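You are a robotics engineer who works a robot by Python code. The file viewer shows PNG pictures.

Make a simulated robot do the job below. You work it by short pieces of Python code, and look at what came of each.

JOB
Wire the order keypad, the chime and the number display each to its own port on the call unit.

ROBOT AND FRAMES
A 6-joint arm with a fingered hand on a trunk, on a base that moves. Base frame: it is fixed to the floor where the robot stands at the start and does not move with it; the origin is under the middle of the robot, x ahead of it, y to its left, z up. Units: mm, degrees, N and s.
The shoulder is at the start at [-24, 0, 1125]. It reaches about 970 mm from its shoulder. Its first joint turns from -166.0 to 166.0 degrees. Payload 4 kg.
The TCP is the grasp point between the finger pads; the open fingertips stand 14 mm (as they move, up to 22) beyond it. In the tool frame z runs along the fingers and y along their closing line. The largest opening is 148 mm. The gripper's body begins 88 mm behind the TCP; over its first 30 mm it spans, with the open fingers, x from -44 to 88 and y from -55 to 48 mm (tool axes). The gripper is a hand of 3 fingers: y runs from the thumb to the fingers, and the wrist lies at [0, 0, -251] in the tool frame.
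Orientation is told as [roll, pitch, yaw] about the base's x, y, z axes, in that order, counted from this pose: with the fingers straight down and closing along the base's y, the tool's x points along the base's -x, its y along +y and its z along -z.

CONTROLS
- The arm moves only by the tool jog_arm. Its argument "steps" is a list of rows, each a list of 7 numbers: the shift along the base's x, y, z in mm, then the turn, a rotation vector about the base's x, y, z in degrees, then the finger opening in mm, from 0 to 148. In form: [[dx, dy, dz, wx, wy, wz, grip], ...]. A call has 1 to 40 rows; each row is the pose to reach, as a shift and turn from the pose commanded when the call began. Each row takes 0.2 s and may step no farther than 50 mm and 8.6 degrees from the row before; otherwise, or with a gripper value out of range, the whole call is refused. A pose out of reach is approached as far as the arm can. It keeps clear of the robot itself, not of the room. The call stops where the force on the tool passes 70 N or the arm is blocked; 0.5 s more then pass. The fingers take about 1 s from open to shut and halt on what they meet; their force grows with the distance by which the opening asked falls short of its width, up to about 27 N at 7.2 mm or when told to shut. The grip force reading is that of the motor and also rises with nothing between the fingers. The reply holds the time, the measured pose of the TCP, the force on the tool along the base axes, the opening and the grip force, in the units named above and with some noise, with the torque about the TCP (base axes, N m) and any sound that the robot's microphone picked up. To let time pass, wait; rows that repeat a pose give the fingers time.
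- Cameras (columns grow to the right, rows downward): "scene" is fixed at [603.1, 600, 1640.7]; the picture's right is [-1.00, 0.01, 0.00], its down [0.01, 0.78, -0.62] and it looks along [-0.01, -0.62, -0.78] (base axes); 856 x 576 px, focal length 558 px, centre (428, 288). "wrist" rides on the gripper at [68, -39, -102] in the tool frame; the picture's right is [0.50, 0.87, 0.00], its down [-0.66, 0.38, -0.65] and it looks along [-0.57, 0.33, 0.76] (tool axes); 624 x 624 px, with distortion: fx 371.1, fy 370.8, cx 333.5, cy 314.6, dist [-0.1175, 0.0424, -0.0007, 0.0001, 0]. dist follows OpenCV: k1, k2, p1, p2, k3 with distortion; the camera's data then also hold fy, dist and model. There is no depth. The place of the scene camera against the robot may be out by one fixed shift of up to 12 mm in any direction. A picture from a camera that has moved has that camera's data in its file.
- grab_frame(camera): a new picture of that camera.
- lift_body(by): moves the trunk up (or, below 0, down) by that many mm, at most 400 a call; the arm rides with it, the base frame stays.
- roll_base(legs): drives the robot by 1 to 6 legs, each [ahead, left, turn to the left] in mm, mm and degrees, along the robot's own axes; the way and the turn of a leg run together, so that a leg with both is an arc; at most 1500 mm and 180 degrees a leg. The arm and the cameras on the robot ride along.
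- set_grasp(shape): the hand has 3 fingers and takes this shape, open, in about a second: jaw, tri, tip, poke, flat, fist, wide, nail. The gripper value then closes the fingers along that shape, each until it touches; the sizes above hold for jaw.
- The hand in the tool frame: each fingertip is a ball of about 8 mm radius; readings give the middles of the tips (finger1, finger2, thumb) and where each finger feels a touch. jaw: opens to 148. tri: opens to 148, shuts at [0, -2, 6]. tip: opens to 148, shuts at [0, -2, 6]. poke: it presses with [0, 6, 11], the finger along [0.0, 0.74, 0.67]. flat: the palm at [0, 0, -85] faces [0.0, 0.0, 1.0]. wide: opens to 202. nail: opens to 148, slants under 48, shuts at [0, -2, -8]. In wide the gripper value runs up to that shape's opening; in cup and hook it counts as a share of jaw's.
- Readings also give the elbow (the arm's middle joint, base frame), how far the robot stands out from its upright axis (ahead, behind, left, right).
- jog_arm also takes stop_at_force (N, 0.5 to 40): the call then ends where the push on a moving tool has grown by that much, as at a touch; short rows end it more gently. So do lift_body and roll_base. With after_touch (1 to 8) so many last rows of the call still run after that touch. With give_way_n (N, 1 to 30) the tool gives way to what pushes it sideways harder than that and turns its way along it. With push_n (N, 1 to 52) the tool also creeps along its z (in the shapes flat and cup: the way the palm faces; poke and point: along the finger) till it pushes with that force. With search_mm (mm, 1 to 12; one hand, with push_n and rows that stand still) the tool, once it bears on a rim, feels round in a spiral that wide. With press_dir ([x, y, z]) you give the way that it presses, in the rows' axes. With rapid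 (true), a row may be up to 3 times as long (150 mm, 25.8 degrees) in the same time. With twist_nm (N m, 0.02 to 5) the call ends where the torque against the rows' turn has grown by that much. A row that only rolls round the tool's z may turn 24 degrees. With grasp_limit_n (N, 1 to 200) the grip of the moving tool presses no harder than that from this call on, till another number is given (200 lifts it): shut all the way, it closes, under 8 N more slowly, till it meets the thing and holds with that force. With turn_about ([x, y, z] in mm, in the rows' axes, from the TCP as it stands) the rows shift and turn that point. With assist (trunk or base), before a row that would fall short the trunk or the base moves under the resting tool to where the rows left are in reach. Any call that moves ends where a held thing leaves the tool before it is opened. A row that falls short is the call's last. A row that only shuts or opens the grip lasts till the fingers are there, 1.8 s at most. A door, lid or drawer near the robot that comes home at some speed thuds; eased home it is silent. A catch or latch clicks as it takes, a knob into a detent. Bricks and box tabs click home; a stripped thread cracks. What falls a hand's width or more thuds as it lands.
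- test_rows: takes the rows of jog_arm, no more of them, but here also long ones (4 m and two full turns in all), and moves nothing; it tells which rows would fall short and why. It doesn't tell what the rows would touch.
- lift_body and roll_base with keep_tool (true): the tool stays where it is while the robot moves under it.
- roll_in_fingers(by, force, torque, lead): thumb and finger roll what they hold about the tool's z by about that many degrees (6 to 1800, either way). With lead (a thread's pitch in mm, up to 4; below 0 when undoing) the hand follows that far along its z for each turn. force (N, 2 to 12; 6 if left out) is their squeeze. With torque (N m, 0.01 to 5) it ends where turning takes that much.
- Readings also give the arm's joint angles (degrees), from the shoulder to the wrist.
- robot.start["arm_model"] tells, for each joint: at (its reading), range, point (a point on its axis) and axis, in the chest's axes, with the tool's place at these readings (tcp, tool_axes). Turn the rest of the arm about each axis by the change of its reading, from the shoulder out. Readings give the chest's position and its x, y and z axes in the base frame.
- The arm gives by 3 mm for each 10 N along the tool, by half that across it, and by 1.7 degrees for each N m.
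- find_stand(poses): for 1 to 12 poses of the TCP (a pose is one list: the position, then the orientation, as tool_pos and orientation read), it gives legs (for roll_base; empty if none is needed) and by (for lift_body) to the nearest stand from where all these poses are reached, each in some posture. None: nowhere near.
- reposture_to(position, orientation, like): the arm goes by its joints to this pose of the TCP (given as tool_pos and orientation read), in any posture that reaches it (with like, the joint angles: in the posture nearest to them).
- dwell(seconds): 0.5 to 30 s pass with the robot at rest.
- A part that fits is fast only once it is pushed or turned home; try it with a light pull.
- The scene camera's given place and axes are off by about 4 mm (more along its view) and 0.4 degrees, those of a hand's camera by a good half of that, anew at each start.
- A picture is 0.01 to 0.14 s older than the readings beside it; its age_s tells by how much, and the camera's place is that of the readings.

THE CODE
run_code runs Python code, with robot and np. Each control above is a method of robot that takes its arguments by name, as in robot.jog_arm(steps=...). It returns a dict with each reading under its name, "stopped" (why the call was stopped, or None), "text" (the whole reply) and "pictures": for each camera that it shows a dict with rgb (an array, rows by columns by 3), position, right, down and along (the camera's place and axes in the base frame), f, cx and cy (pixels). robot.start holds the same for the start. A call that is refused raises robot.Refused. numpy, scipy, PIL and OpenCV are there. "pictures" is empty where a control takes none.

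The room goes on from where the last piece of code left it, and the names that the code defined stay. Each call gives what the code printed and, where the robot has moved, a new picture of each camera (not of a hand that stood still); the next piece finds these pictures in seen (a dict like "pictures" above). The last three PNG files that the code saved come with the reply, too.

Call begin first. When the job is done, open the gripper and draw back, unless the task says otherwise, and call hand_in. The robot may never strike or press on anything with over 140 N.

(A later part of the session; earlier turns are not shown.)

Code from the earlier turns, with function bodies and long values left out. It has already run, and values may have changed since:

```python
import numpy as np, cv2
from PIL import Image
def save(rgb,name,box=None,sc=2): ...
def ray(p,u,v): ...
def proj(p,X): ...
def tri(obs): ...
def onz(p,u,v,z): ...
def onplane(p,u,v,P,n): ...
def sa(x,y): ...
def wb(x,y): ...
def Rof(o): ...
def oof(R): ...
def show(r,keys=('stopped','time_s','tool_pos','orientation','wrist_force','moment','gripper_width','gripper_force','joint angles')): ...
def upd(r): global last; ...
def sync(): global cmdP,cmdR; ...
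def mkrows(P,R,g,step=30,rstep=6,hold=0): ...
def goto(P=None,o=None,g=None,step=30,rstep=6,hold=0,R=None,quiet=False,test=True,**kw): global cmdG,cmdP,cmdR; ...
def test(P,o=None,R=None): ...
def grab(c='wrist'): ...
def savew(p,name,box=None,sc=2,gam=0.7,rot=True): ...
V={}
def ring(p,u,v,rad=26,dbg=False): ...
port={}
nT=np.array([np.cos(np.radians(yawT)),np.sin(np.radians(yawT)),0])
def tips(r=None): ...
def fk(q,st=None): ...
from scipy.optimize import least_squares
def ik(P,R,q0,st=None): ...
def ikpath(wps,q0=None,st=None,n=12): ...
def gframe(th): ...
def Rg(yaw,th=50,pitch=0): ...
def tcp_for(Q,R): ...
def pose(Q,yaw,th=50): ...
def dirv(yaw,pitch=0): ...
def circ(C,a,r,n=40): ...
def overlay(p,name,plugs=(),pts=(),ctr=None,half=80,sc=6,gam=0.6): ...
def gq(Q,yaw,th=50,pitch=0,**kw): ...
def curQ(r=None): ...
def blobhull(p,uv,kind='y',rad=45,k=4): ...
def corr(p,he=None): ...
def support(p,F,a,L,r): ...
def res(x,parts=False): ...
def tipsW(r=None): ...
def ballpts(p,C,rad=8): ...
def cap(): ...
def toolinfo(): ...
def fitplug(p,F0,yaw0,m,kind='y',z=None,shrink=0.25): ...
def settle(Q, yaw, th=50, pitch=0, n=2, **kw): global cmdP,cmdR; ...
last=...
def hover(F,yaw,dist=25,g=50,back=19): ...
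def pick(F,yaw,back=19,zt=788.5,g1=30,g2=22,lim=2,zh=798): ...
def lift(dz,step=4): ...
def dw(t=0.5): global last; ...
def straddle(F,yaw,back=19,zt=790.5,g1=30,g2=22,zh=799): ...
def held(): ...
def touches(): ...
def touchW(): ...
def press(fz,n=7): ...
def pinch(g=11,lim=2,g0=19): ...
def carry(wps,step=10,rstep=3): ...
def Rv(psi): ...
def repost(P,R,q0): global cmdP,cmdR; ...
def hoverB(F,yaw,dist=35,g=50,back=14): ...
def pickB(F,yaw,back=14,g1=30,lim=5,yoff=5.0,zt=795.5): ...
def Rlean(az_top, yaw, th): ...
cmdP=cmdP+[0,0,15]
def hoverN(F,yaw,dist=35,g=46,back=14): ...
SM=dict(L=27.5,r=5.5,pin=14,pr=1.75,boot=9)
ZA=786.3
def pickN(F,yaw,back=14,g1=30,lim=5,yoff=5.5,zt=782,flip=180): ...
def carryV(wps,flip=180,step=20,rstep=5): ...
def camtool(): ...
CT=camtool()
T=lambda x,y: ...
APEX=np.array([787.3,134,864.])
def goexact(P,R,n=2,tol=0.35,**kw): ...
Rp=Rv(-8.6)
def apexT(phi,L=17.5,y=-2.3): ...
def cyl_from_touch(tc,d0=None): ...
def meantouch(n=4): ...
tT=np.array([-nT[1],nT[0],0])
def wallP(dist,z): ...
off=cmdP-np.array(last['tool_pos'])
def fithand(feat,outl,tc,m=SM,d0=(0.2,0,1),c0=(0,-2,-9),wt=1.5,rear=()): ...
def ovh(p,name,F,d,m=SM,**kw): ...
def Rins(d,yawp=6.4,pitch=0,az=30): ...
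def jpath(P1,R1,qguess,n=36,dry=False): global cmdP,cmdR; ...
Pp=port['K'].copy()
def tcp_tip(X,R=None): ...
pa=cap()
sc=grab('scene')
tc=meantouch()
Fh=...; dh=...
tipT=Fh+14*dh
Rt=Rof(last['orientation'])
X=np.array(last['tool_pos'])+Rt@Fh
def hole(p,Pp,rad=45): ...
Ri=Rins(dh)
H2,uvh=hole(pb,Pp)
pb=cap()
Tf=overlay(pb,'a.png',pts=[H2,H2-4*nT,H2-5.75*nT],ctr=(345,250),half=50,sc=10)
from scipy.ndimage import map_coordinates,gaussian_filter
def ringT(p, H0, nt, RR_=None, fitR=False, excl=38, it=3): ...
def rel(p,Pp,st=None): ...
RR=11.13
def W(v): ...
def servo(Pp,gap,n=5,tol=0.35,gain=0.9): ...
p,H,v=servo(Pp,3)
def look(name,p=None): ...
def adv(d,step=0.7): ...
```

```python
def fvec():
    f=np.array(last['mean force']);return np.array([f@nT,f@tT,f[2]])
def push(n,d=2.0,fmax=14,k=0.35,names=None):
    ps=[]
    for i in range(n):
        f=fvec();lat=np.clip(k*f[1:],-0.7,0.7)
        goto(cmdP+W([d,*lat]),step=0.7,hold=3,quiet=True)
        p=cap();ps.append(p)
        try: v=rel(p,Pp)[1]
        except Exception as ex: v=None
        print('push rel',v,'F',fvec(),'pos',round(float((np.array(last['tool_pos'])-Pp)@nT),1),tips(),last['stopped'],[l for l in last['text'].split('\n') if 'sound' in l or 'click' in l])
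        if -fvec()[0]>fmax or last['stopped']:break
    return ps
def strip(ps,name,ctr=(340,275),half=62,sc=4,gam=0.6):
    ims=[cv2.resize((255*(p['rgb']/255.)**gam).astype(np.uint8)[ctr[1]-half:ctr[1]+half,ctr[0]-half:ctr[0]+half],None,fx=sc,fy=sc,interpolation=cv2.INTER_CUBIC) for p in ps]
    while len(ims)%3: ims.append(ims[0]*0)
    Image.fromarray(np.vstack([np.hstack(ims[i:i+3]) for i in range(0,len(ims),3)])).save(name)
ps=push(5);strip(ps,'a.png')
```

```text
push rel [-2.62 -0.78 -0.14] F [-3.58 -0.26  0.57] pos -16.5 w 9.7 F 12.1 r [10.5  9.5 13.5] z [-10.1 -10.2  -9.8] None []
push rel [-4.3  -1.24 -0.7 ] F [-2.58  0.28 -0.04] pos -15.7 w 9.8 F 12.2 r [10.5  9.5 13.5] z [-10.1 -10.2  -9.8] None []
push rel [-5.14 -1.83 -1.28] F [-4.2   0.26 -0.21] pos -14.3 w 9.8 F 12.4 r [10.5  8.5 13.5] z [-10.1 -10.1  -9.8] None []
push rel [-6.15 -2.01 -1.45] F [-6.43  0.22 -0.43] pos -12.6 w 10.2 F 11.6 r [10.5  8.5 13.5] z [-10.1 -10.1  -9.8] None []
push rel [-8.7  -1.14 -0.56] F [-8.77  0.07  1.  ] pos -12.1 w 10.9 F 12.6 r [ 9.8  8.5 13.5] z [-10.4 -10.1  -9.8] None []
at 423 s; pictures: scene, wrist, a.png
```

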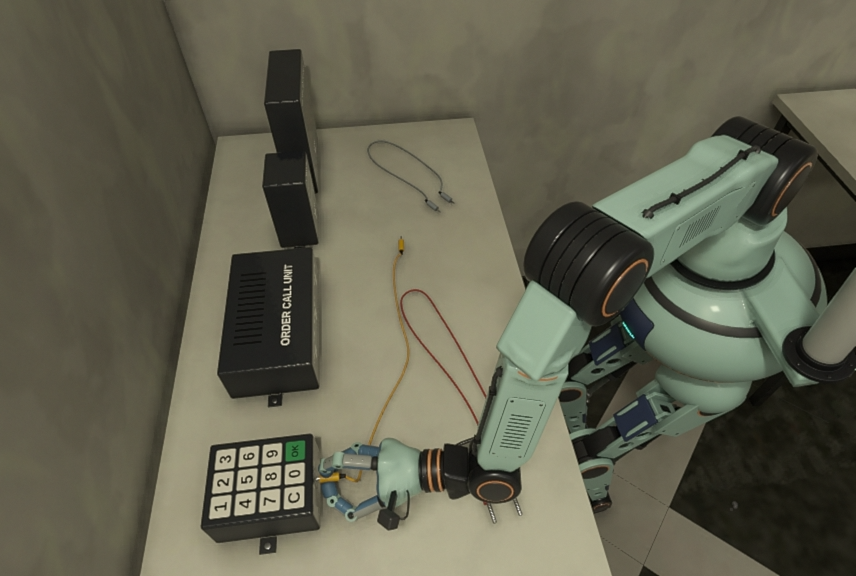

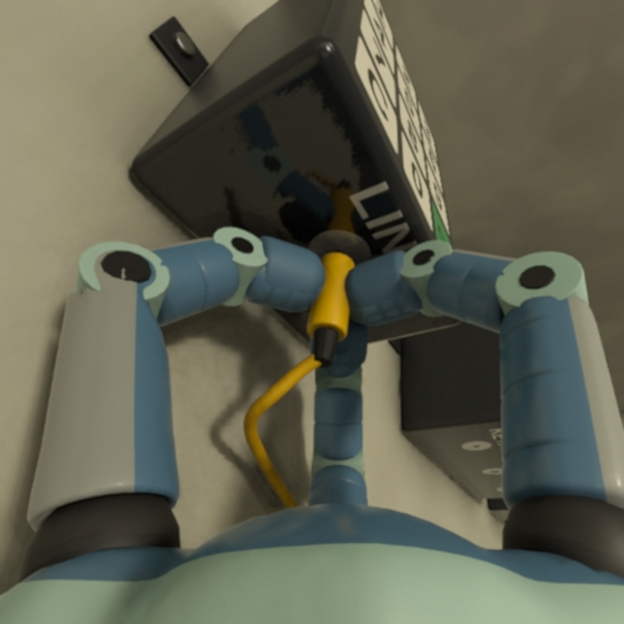

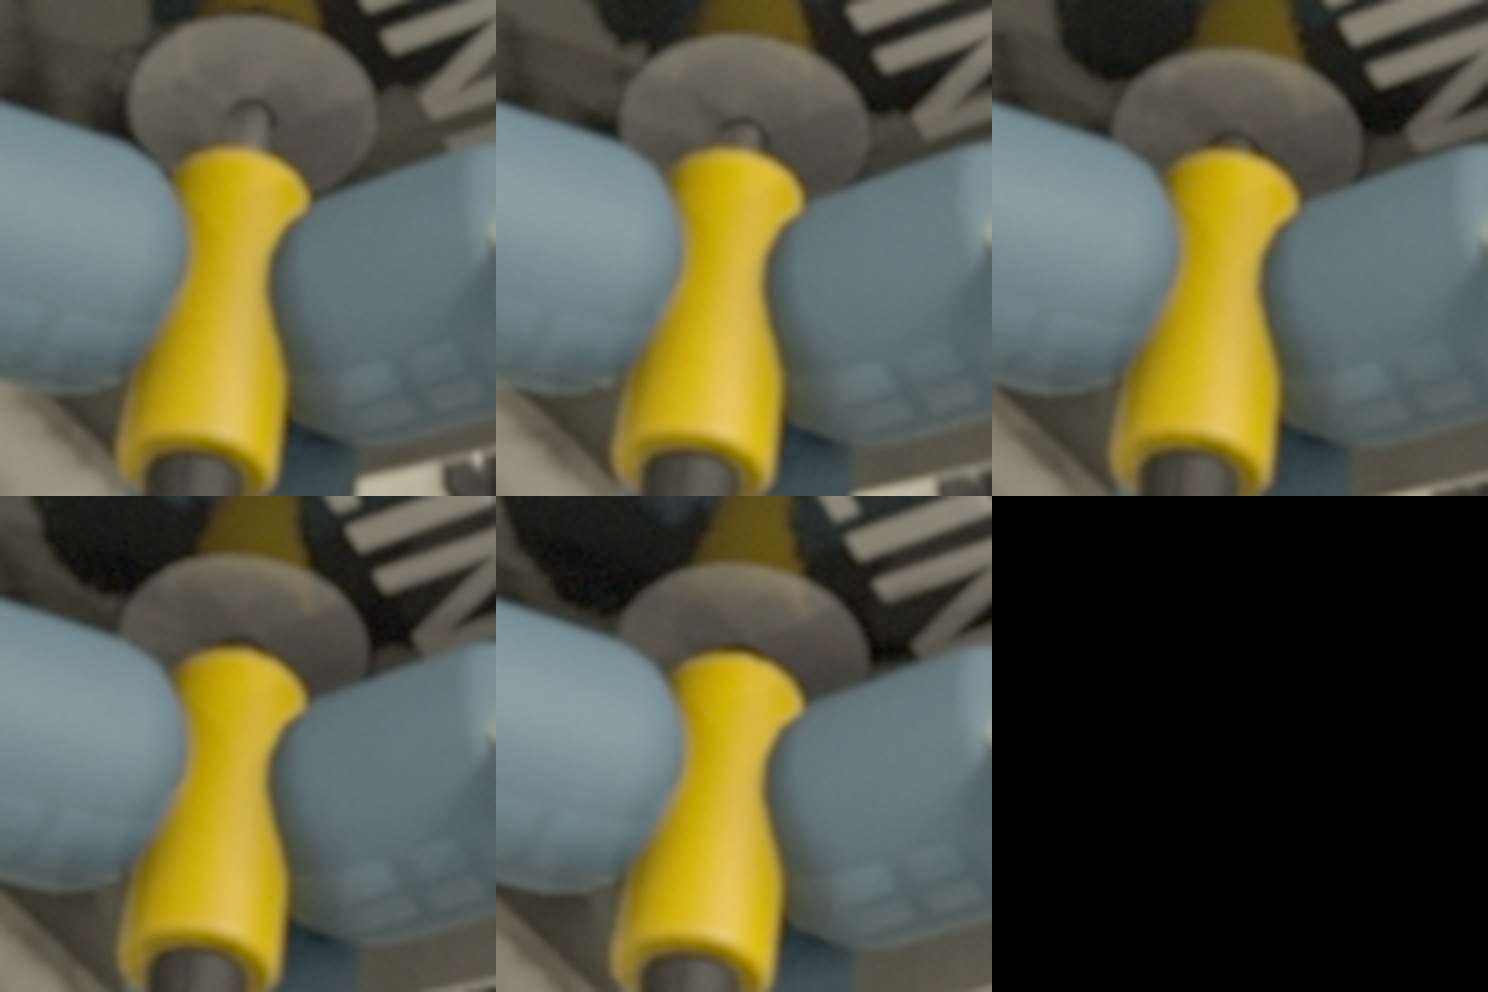

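```python
goto(g=0,hold=3,quiet=True,grasp_limit_n=20);print(tips(),fvec())
ps=push(6,d=1.6,fmax=17);strip(ps,'a.png')
print(last['text'])
```

```text
w 9.9 F 20.5 r [ 9.2  8.5 13.5] z [-10.8 -10.1  -9.8] [-7.94  1.3   0.65]
push rel [-9.54 -2.14 -0.74] F [-10.53   0.97  -0.31] pos -10.2 w 9.9 F 19.9 r [ 8.7  7.6 13.5] z [-11.4 -10.   -9.8] None []
push rel [-10.45  -2.27  -0.78] F [-12.72  -1.2    0.39] pos -9.7 w 10.1 F 20.2 r [ 8.7  7.6 13.5] z [-11.4 -11.6  -9.8] None []
push rel [-13.11  -2.31  -1.03] F [-10.3    0.25  -0.15] pos -6.4 w 10.4 F 19.8 r [ 8.7  8.8 13.5] z [-11.4 -10.9  -9.8] None []
push rel [-14.39  -1.97  -0.86] F [-10.14   0.07  -0.46] pos -4.6 w 10.4 F 19.6 r [ 8.7  8.8 13.5] z [-11.4 -10.9  -9.8] None []
push rel [-15.12  -1.77  -0.52] F [-13.18  -0.17   1.68] pos -4.2 w 10.3 F 20.1 r [ 9.2  8.8 14.3] z [-11.9 -10.9 -10.5] None []
push rel [-14.93  -2.1   -0.92] F [-15.64  -0.34   0.27] pos -4.6 w 11.3 F 19.8 r [ 9.2  8.5 14.3] z [-11.9 -11.3 -10.5] None []
time_s: 432.2
tool_pos: [763.7, 299.4, 822.9]
orientation: [70.4, 56.8, -108.5]
wrist_force: [-15.3, -2.3, -0.7]
mean force: [-15.5, -2.08, 0.27]
moment: [0.01, 0.0, 0.15]
gripper_width: 11.3
gripper_force: 19.8
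shape: nail
fingertips: [[5.3, 7.5, -11.9], [-7.6, 3.7, -11.3], [-0.5, -14.3, -10.5]]
touch: [[3.2, 3.2, -8.7], [-3.9, 0.6, -10.5], [1.4, -8.9, -6.6]]
joint angles: [-32.8, 67.3, 0.0, 92.2, 43.4, -71.6, 45.4]
elbow: [438.9, 212.9, 1194.8]
joints allow a turn about the tool's z of: [120.0, -210.0]
trunk travel left (down, up): [-275.0, 42.0]
robot x, y, heading: [172.1, -10.6, 6.2]
stands out: [627.0, 279.0, 357.0, 260.0]
chest position: [117.3, -16.7, 1129.6]
chest axes: [[0.9857, 0.1059, -0.1309], [-0.1068, 0.9943, 0.0], [0.1301, 0.0139, 0.9914]]
at 432 s; pictures: scene, wrist, a.png
```

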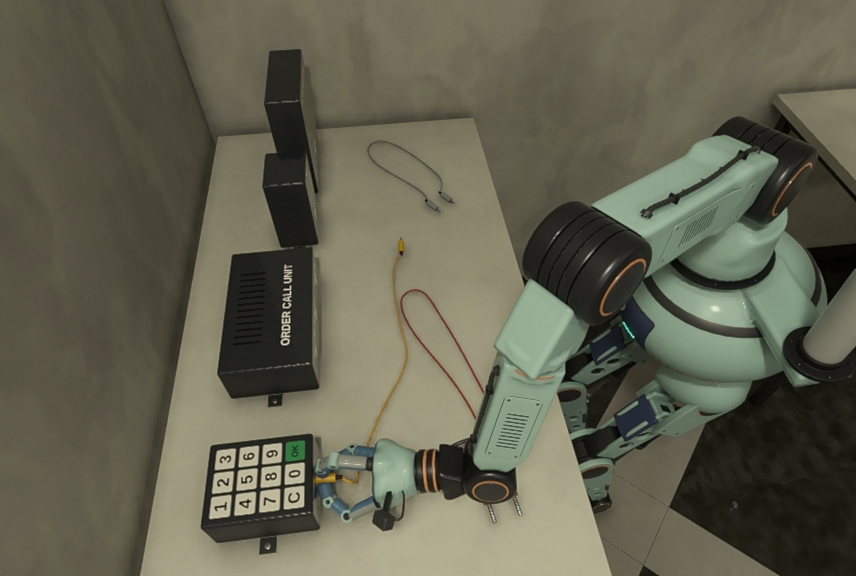

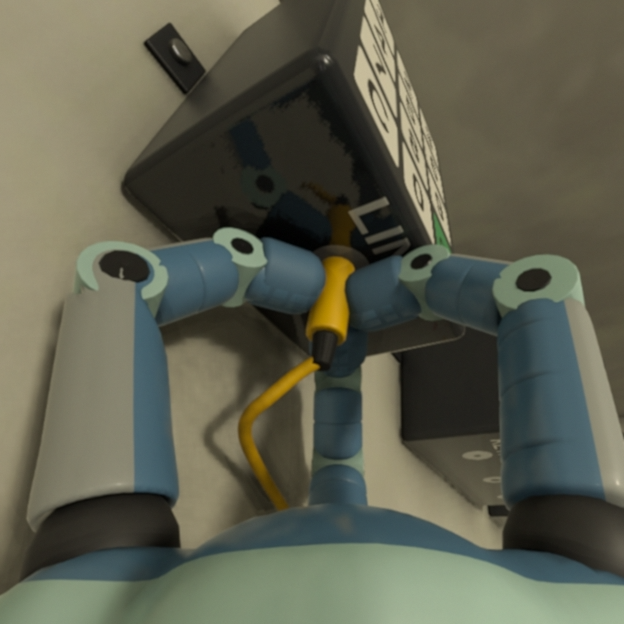

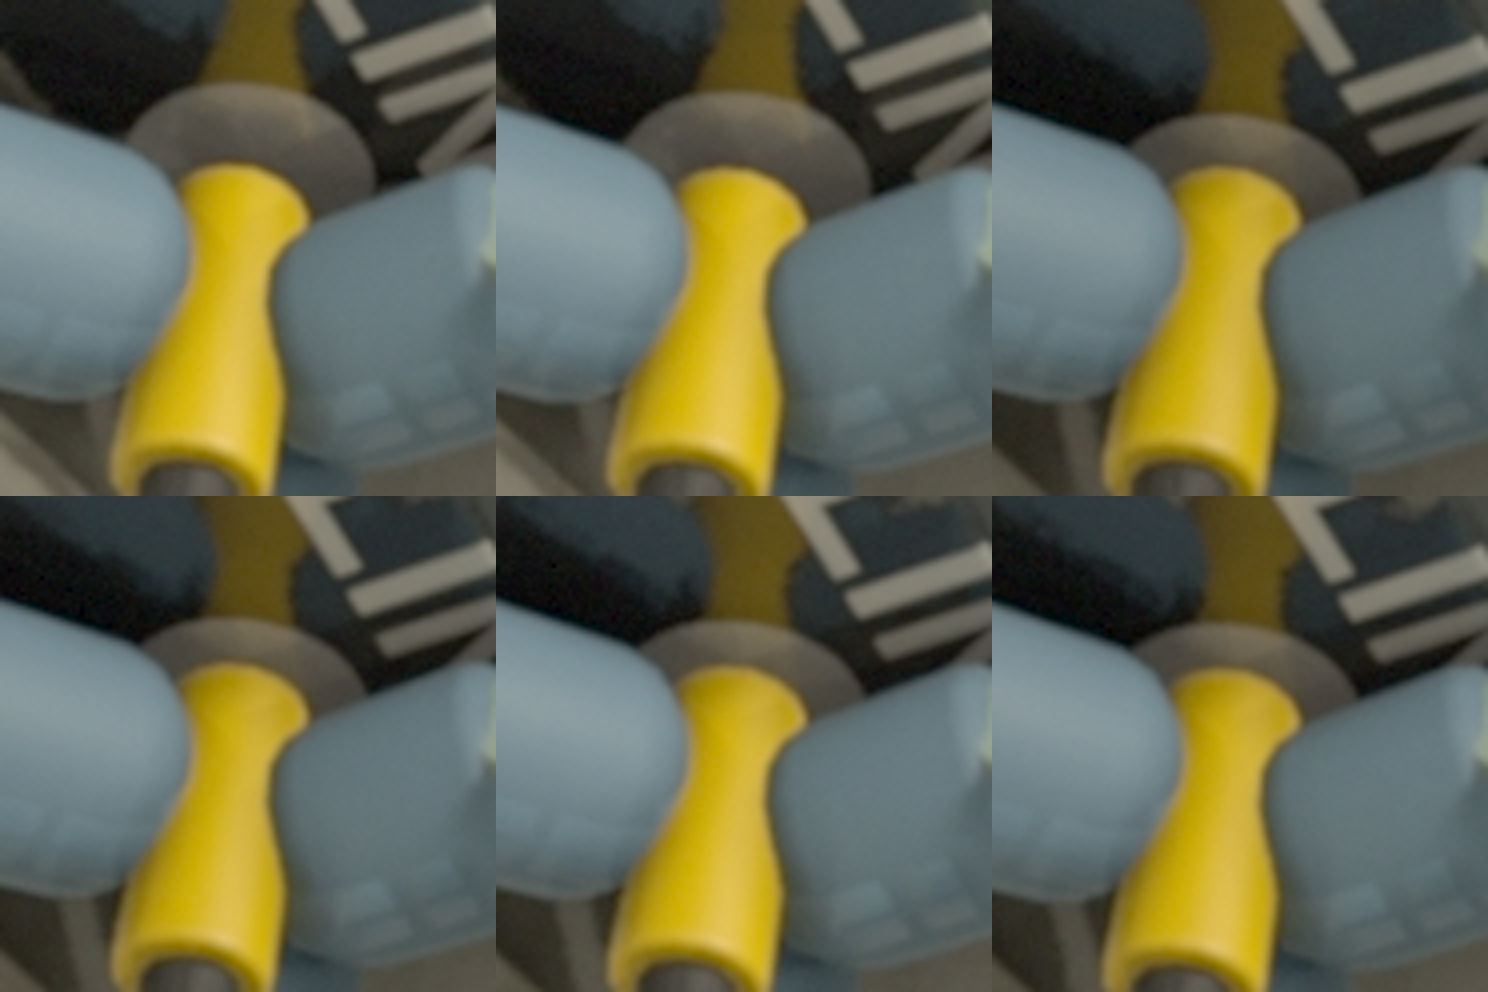

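```python
def unload(target=0.0,n=8):
    for i in range(n):
        f=fvec()
        if abs(f[0]-target)<0.8 and np.abs(f[1:]).max()<0.8:break
        goto(cmdP+W([np.clip(0.4*(f[0]-target),-2.5,2.5),*np.clip(0.35*f[1:],-0.7,0.7)]),step=1,hold=3,quiet=True)
    print('unload',fvec(),round(float((np.array(last['tool_pos'])-Pp)@nT),1))
unload();p1=cap()
unload(2.5,n=4);p2=cap()
unload();
goto(g=32,hold=4,quiet=True);print(tips(),touches(),fvec());p3=cap()
goto(cmdP-nT*20,step=3,hold=2,quiet=True);print(tips(),touches(),fvec());p4=cap()
goto(cmdP-nT*30+[0,0,5],step=5,hold=2,quiet=True);print(tips(),touches(),fvec());p5=cap()
strip([p1,p2,p3,p4],'a.png')
sc=grab('scene');u=proj(sc,Pp);save(sc['rgb'],'b.png',(u[0]-40,u[1]-50,u[0]+120,u[1]+50),6)
```

```text
unload [0.25 0.53 0.37] -7.0
unload [ 2.47 -0.2   0.67] -7.3
unload [-0.1  -0.01  0.07] -7.3
w 32.6 F 0.0 r [24.9 23.1 24.6] z [-7.6 -7.9 -8. ] [None, None, None] [-0.13  0.08 -0.23]
w 32.6 F 0.1 r [24.9 23.1 24.6] z [-7.6 -7.9 -8. ] [None, None, None] [-0.07  0.2   0.36]
w 32.6 F 0.0 r [24.9 23.1 24.6] z [-7.6 -7.9 -8. ] [None, None, None] [-0.13 -0.32 -0.22]
at 450 s; pictures: scene, wrist, a.png, b.png
```

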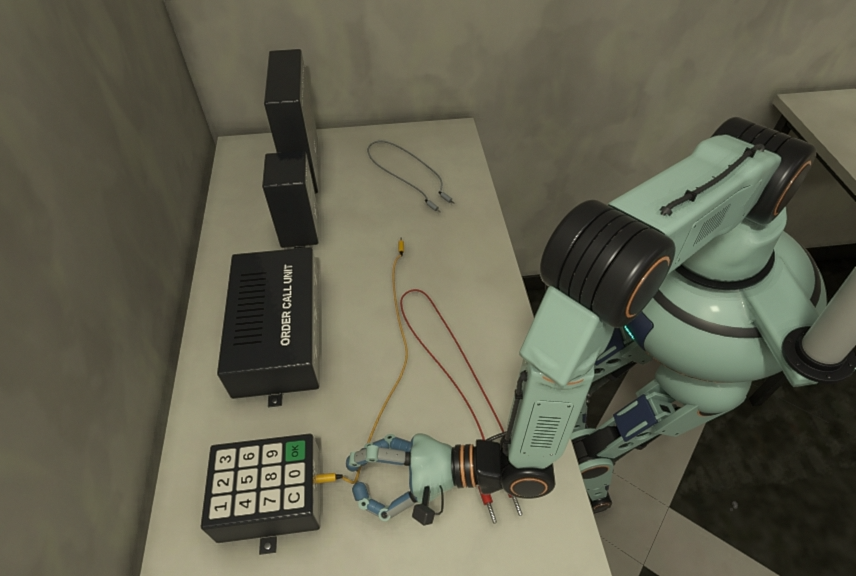

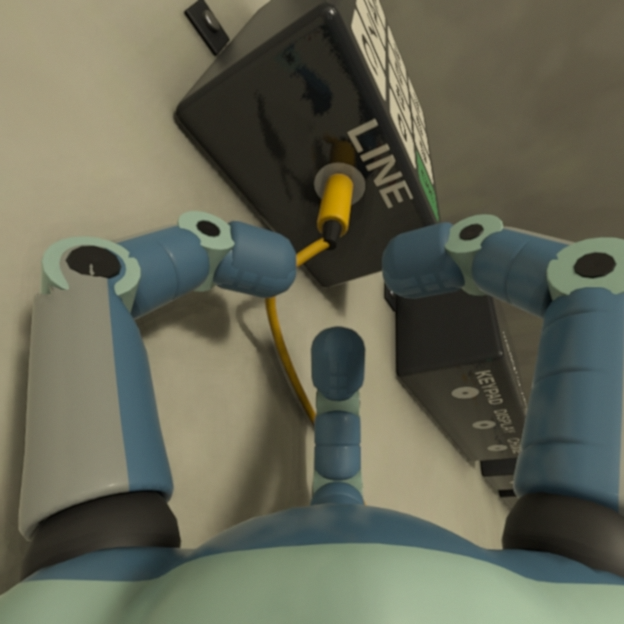

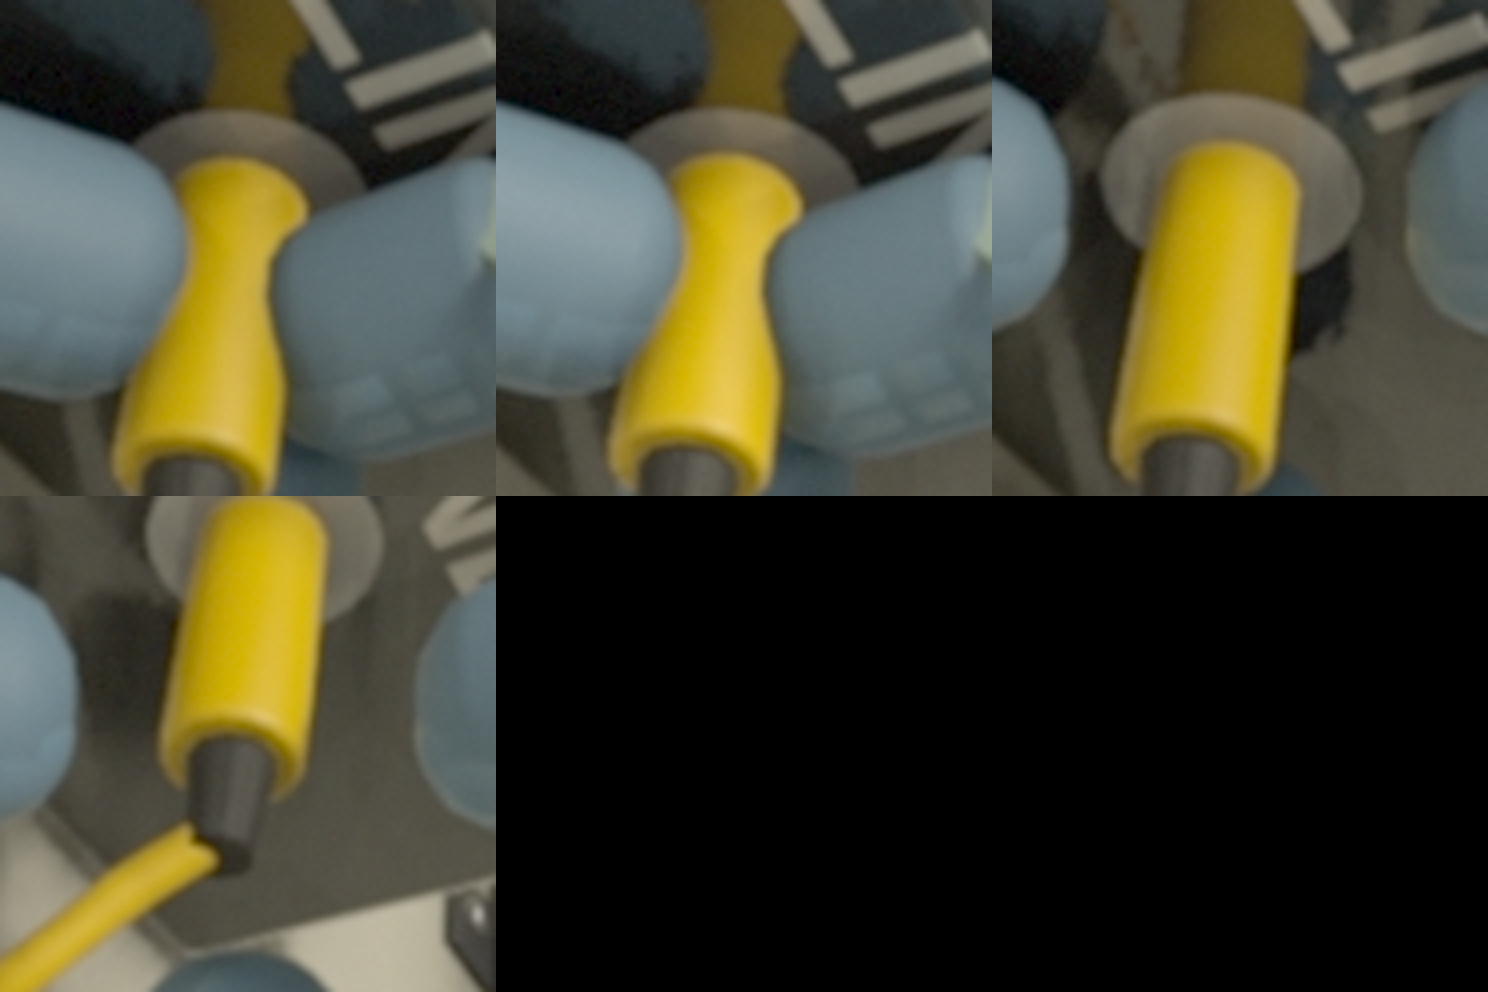

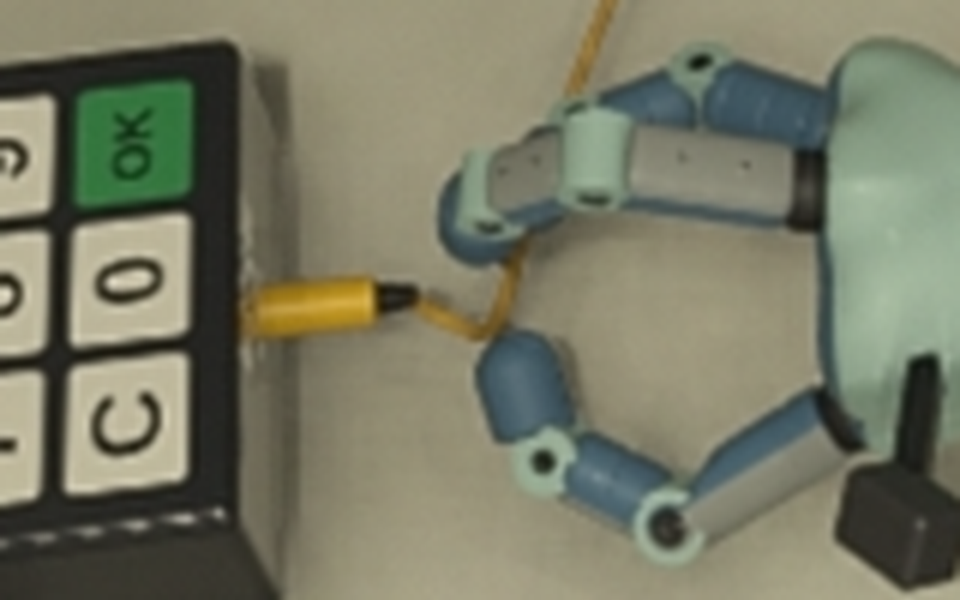

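```python
goto(cmdP-nT*25+[0,0,10],step=6,quiet=True)
goto(cmdP+[0,-60,70],step=15,quiet=True)
sc=grab('scene')
FB=onz(sc,401,241,ZA);tl=onz(sc,401.5,254,ZA);yB=np.degrees(np.arctan2(*(FB-tl)[1::-1]));print(FB,tl,yB)
r=jpath(np.array([660,-100,880.]),Rv(yB-180),[15,40,0,90,0,45,150],n=30)
p=hoverN(FB,yB)
FB,yB=fitplug(p,FB,yB,SM,z=ZA);FB=FB+dirv(yB)
overlay(p,'a.png',[(FB,dirv(yB),SM)],ctr=(330,270),half=100,sc=5)
```

```text
[ 647.7 -209.   786.3] [ 646.1 -172.2  786.3] -87.51044707800081
jpath [-33.  51.   0. 120.  42. -81.  54.] -> [ 16.  34.   0. 100.   3.  38. 165.]
max step 5.2
every row is in reach
{'stopped': None, 'time_s': 459.1, 'tool_pos': [660.2, -100.0, 881.2], 'orientation': [-0.1, -0.3, 92.8], 'wrist_force': [0.5, 0.0, -1.0], 'moment': [-0.03, 0.05, -0.04], 'gripper_width': 32.6, 'gripper_force': 0.1, 'joint angles': [16.0, 34.3, 0.0, 100.3, 3.8, 38.0, 164.7]}
fit [ 651.99 -202.26  -88.04] rms 1.85
at 461 s; pictures: scene, wrist, a.png
```

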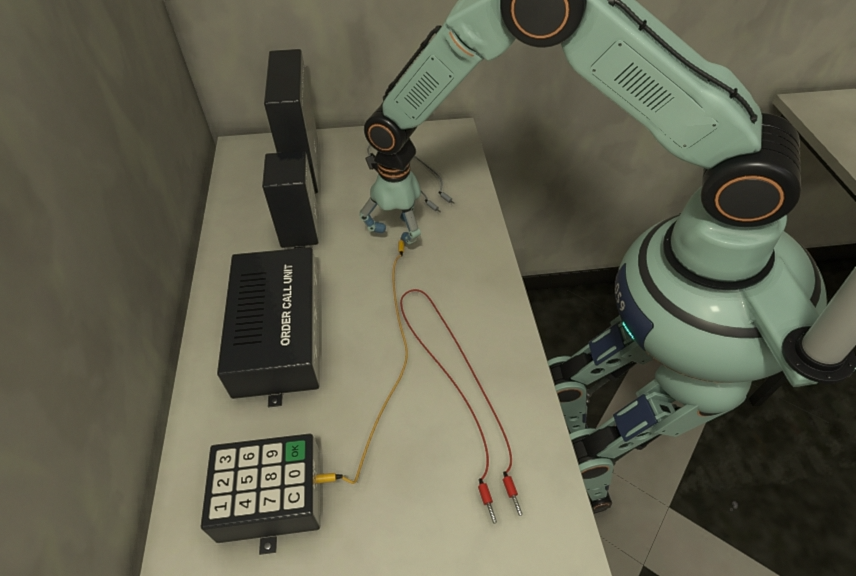

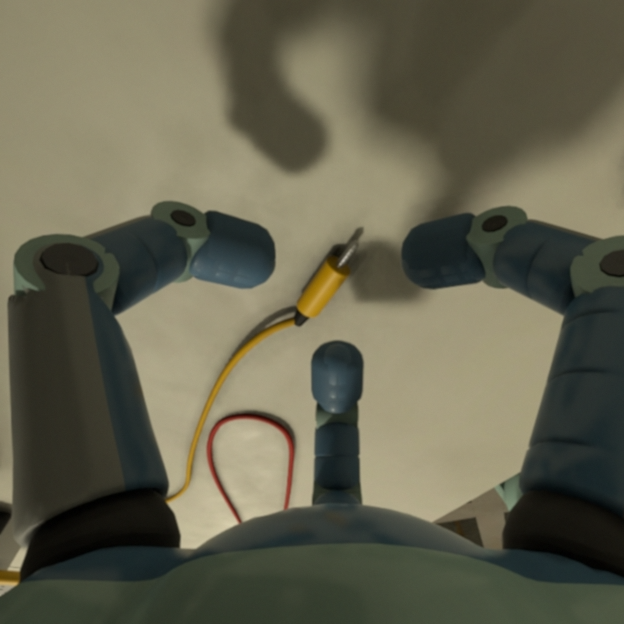

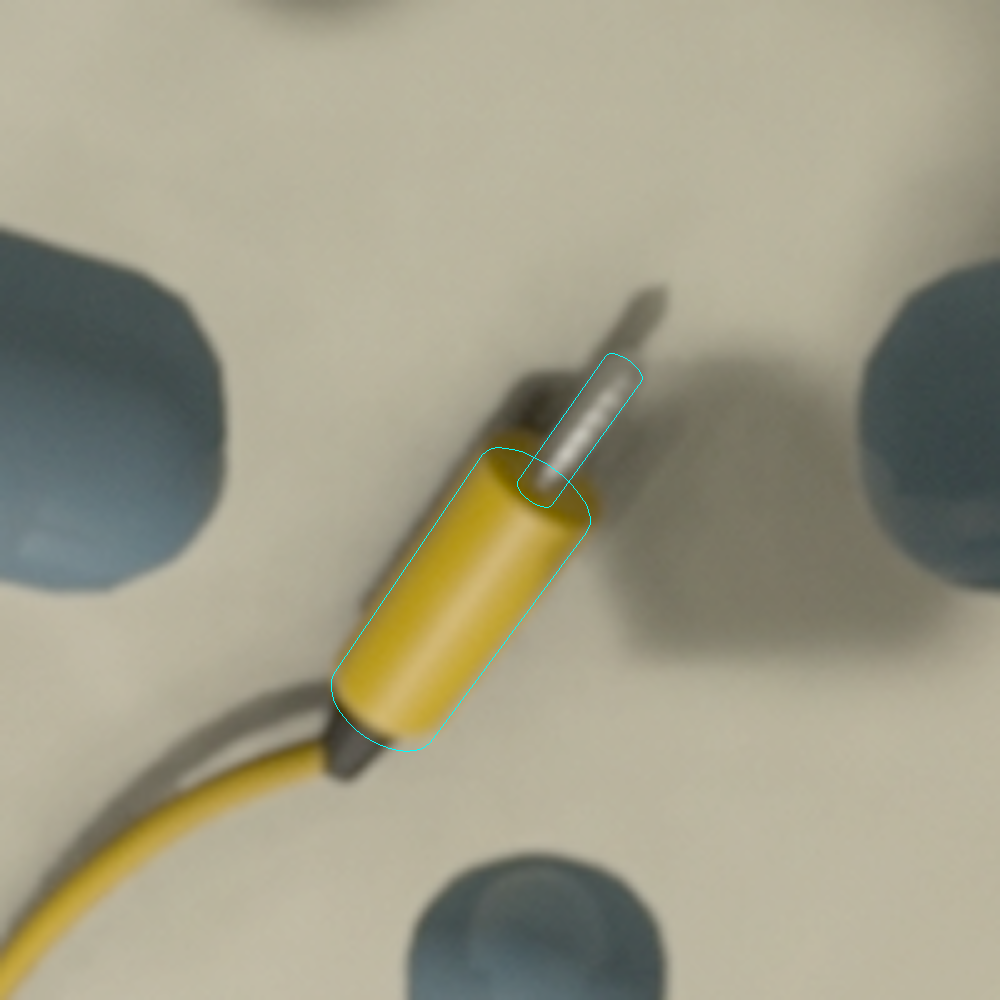

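```python
FB=FB+0.7*dirv(yB)
p=pickN(FB,yB)
goto(cmdP+[0,6,24],step=8,hold=2,quiet=True);print(tips(),touches())
p1=cap()
ok=held() and carryV([([660,-120,825],yB),([670,40,840],-60),([720,120,890],10),([745,150,893],90),([760,150,890],171.4)],rstep=6)
dw();p=cap();print(touches())
Tf=overlay(p,'a.png',ctr=(330,290),half=100,sc=5)
```

```text
err [-0.43 -0.85 -0.1 ]
[646.1, -191.6, 787.5] w 29.5 F 0.0 r [22.1 23.8 23.7] z [-7.7 -7.6 -7.7] [-0.71, -0.16, -0.26]
[645.1, -190.1, 780.2] w 29.9 F 0.0 r [23.1 23.8 21.9] z [-7.6 -7.6 -7.9] [-0.28, 0.29, 5.66] [array([ 636.1, -207.4,  780.5]), array([ 635.7, -173.4,  780.1]), array([ 665.1, -189.1,  780.5])]
[645.6, -190.7, 780.0] w 16.0 F 4.7 r [14.  13.1 16.4] z [-8.9 -9.9 -8.8] [-0.13, -0.07, 1.41] [[11.3, 8.2, -8.9], [-11.4, 6.5, -9.9], [0.3, -16.4, -8.8]] [[11.0, 1.4, -8.5], [-10.8, 1.1, -7.7], [0.2, -11.1, -7.9]]
w 16.0 F 5.0 r [13.2 13.1 17. ] z [-8.8 -9.9 -9.4] [[10.9, 0.1, -7.7], [-11.6, 1.3, -7.8], [0.8, -10.7, -6.6]]
[659.6, -121.5, 822.5] w 15.9 F 5.1 r [13.2 13.1 17. ] z [-8.8 -9.9 -9.4] [18.0, 41.3, 0.0, 99.0, 4.7, 32.6, 162.6] None [-0.2, -0.7, -0.1]
[669.8, 40.7, 838.5] w 15.5 F 4.9 r [12.  12.8 16. ] z [ -9.9 -10.4  -9.2] [0.3, 39.3, 0.0, 98.8, 0.3, 34.2, 155.8] None [0.2, 0.4, 0.2]
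[718.7, 120.5, 887.3] w 15.5 F 5.2 r [12.6 12.8 16. ] z [-10.3 -10.4  -9.2] [-7.1, 41.1, 0.0, 83.9, -1.3, 47.4, 94.1] None [0.0, 0.8, -0.2]
[745.2, 149.5, 891.5] w 15.4 F 5.2 r [12.1 12.8 16. ] z [-10.  -10.4  -9.2] [-9.2, 45.4, 0.0, 74.3, -1.6, 52.8, 16.5] None [0.4, -0.5, 0.3]
[759.4, 149.6, 888.2] w 15.4 F 5.6 r [13.4 12.8 16. ] z [ -9.9 -10.4  -9.2] [-8.8, 48.0, 0.0, 69.5, -1.2, 55.1, -65.5] None [0.4, 1.3, 0.2]
[[9.2, 0.9, -7.4], [-9.0, 0.7, -7.4], [0.5, -9.5, -7.4]]
at 490 s; pictures: scene, wrist, a.png
```

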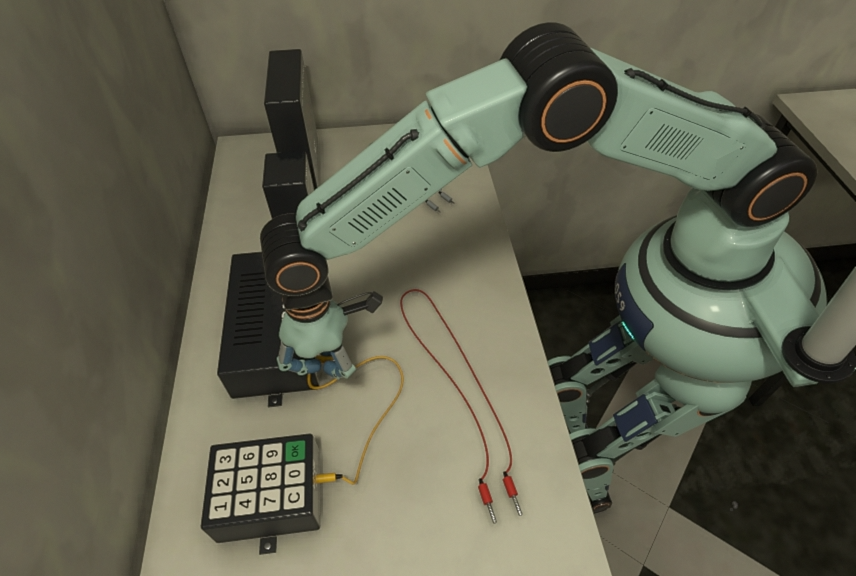

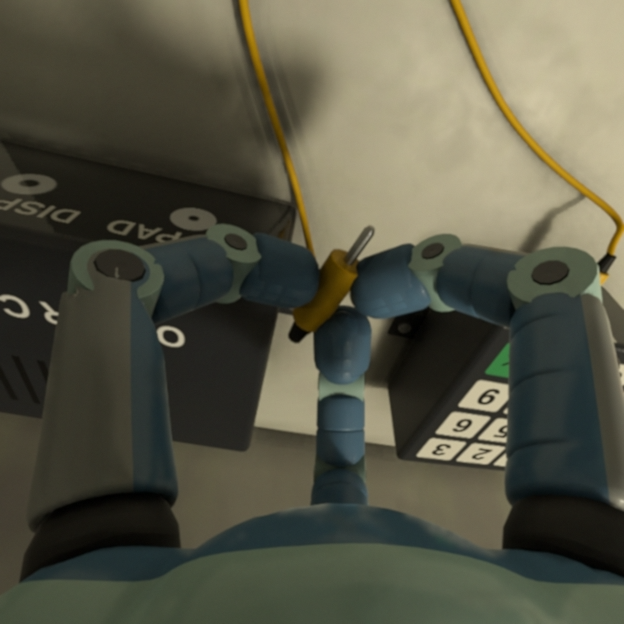

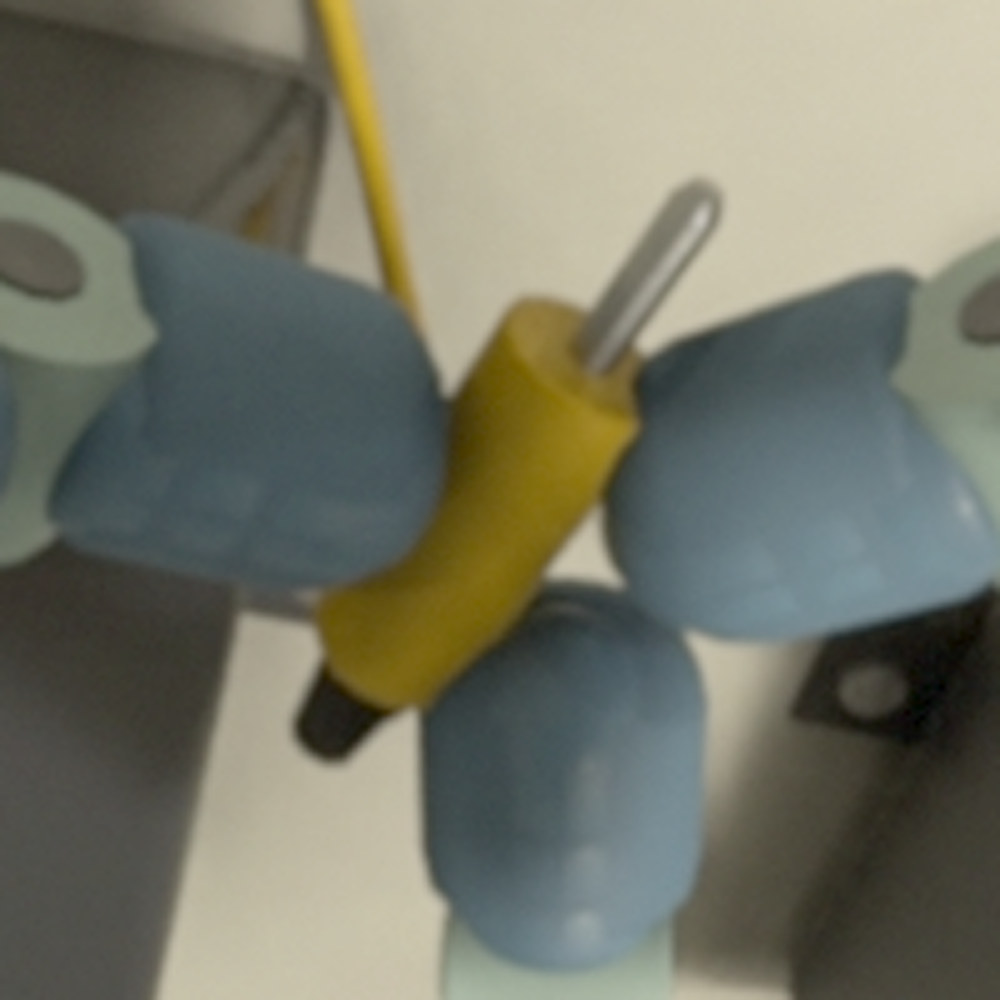

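```python
def drape():
    for P in ([745,85,888],[783,85,882],[775,130,878]):
        goto(P,R=Rp,step=10,hold=1,quiet=True)
def pivot(phis,L=17,y=-1.5,rb=3.3,z0=-8,first=True):
    global off
    def aT(phi):
        f=np.radians(phi);return np.array([-L*np.cos(f)-rb*np.sin(f),y,z0+rb*np.cos(f)-L*np.sin(f)])
    ps=[]
    if first:
        goexact(APEX-Rp@aT(0)+[0,0,4],Rp,step=5);off=cmdP-np.array(last['tool_pos']);print(off,last['mean force']);ps.append(cap())
    for phi in phis:
        goto(APEX-Rp@aT(phi)+off,step=1.2,hold=3,quiet=True);print(phi,last['tool_pos'],last['mean force'],tips(),touches(),last['stopped'])
        ps.append(cap())
        if last['stopped'] or np.linalg.norm(last['mean force'])>6: break
    return ps
drape()
ps=pivot([8,20,30]);strip(ps,'a.png',ctr=(325,295),half=80,sc=3)
```

```text
[0.35 1.08 2.5 ] [-0.59, -0.15, 0.19]
8 [770.1, 138.7, 859.5] [-0.3, -0.05, 0.04] w 10.7 F 4.9 r [10.8 11.9 13.8] z [-8.6 -9.2 -8.2] [[5.3, 1.0, -1.6], [-7.8, 1.2, -2.3], [-3.2, -9.7, -3.6]] None
20 [770.4, 139.2, 855.9] [-2.31, -1.3, 0.13] w 11.3 F 4.5 r [ 9.7 11.5 13.8] z [-10.4  -9.7  -8.2] [None, [-6.7, 1.4, -4.1], [-2.5, -9.7, -6.0]] None
30 [771.8, 137.7, 854.1] [-2.72, -0.44, 0.28] w 11.3 F 5.1 r [ 9.7 11.5 13.8] z [-10.4 -10.   -8.2] [None, [-6.8, 2.5, -4.9], [-3.3, -8.7, -5.8]] None
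at 501 s; pictures: scene, wrist, a.png
```

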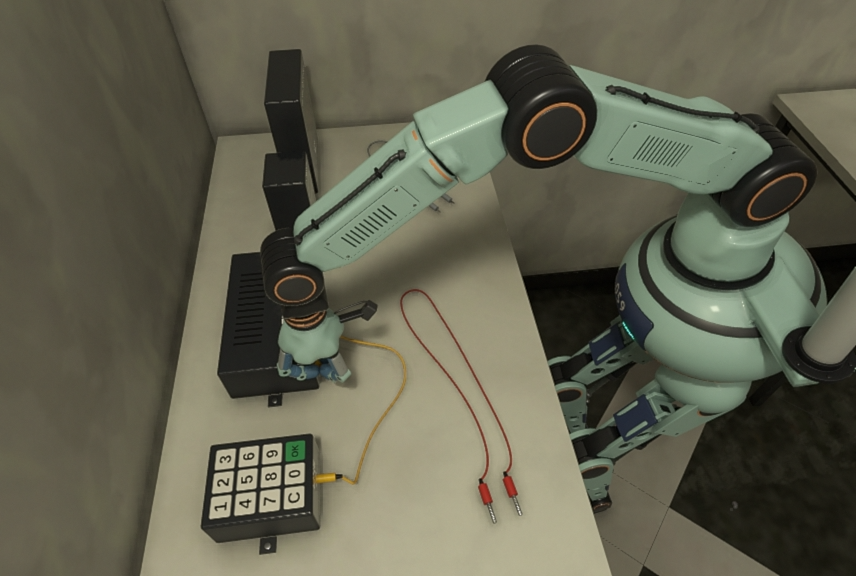

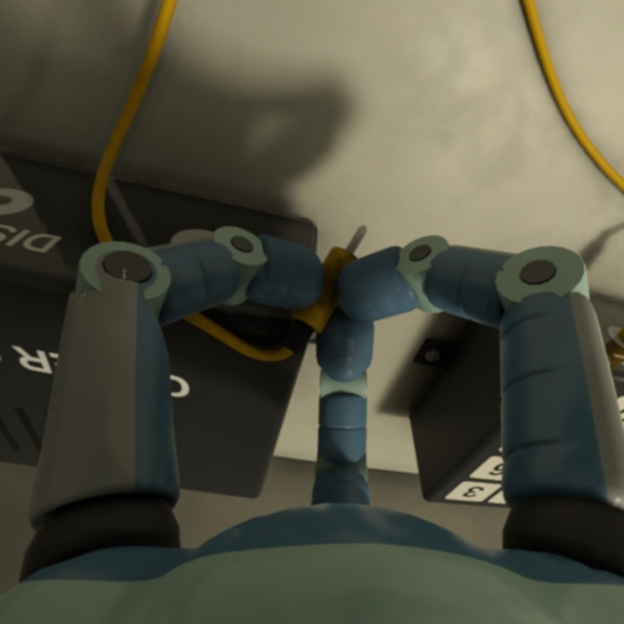

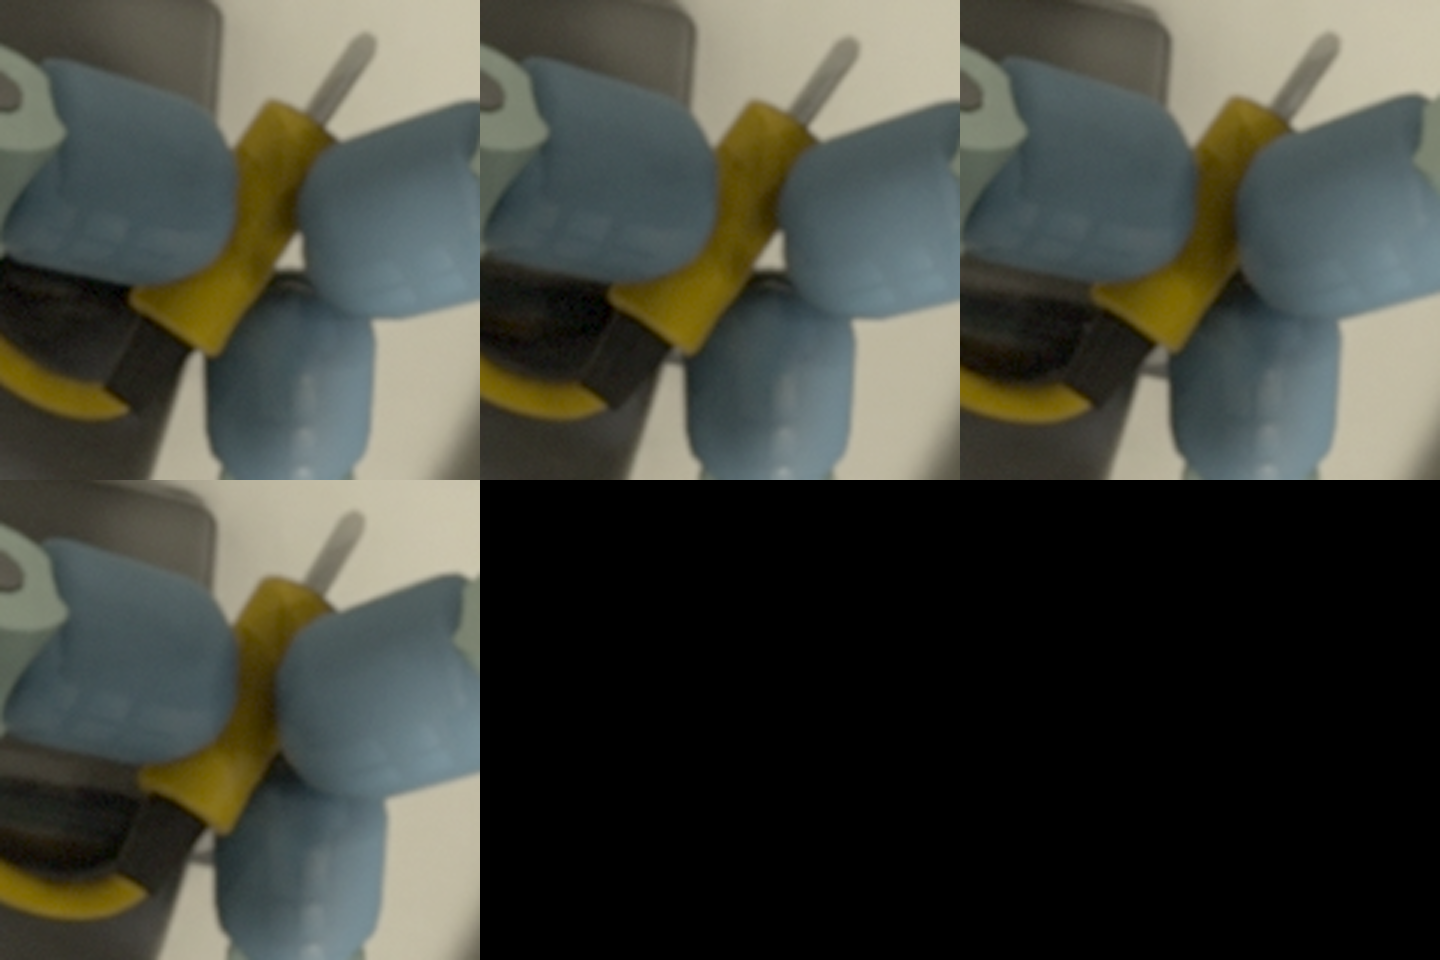

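```python
goto(cmdP+Rp@np.array([6,2,0.]),step=2,hold=1,quiet=True);print(tips(),touches())
goto([735,135,835],step=5,hold=1,quiet=True);print(tips(),touches(),last['stopped'])
goto([715,130,803],step=5,hold=1,quiet=True);print(tips(),touches(),last['stopped'])
p=cap();overlay(p,'a.png',ctr=(330,290),half=100,sc=5)
```

```text
w 11.7 F 3.1 r [10.  12.7 13.8] z [-10.3 -10.3  -8.2] [None, [-7.9, 0.7, -5.2], [-3.8, -9.7, -5.2]]
w 11.0 F 3.1 r [10.  11.4 13.8] z [-10.3 -10.   -8.2] [None, [-8.1, 0.4, -7.5], [-2.9, -7.9, -6.8]] None
w 11.0 F 2.4 r [10.  11.4 13.8] z [-10.3 -10.   -8.2] [None, [-7.8, 1.2, -8.5], [-2.4, -8.4, -7.6]] None
at 506 s; pictures: scene, wrist, a.png
```

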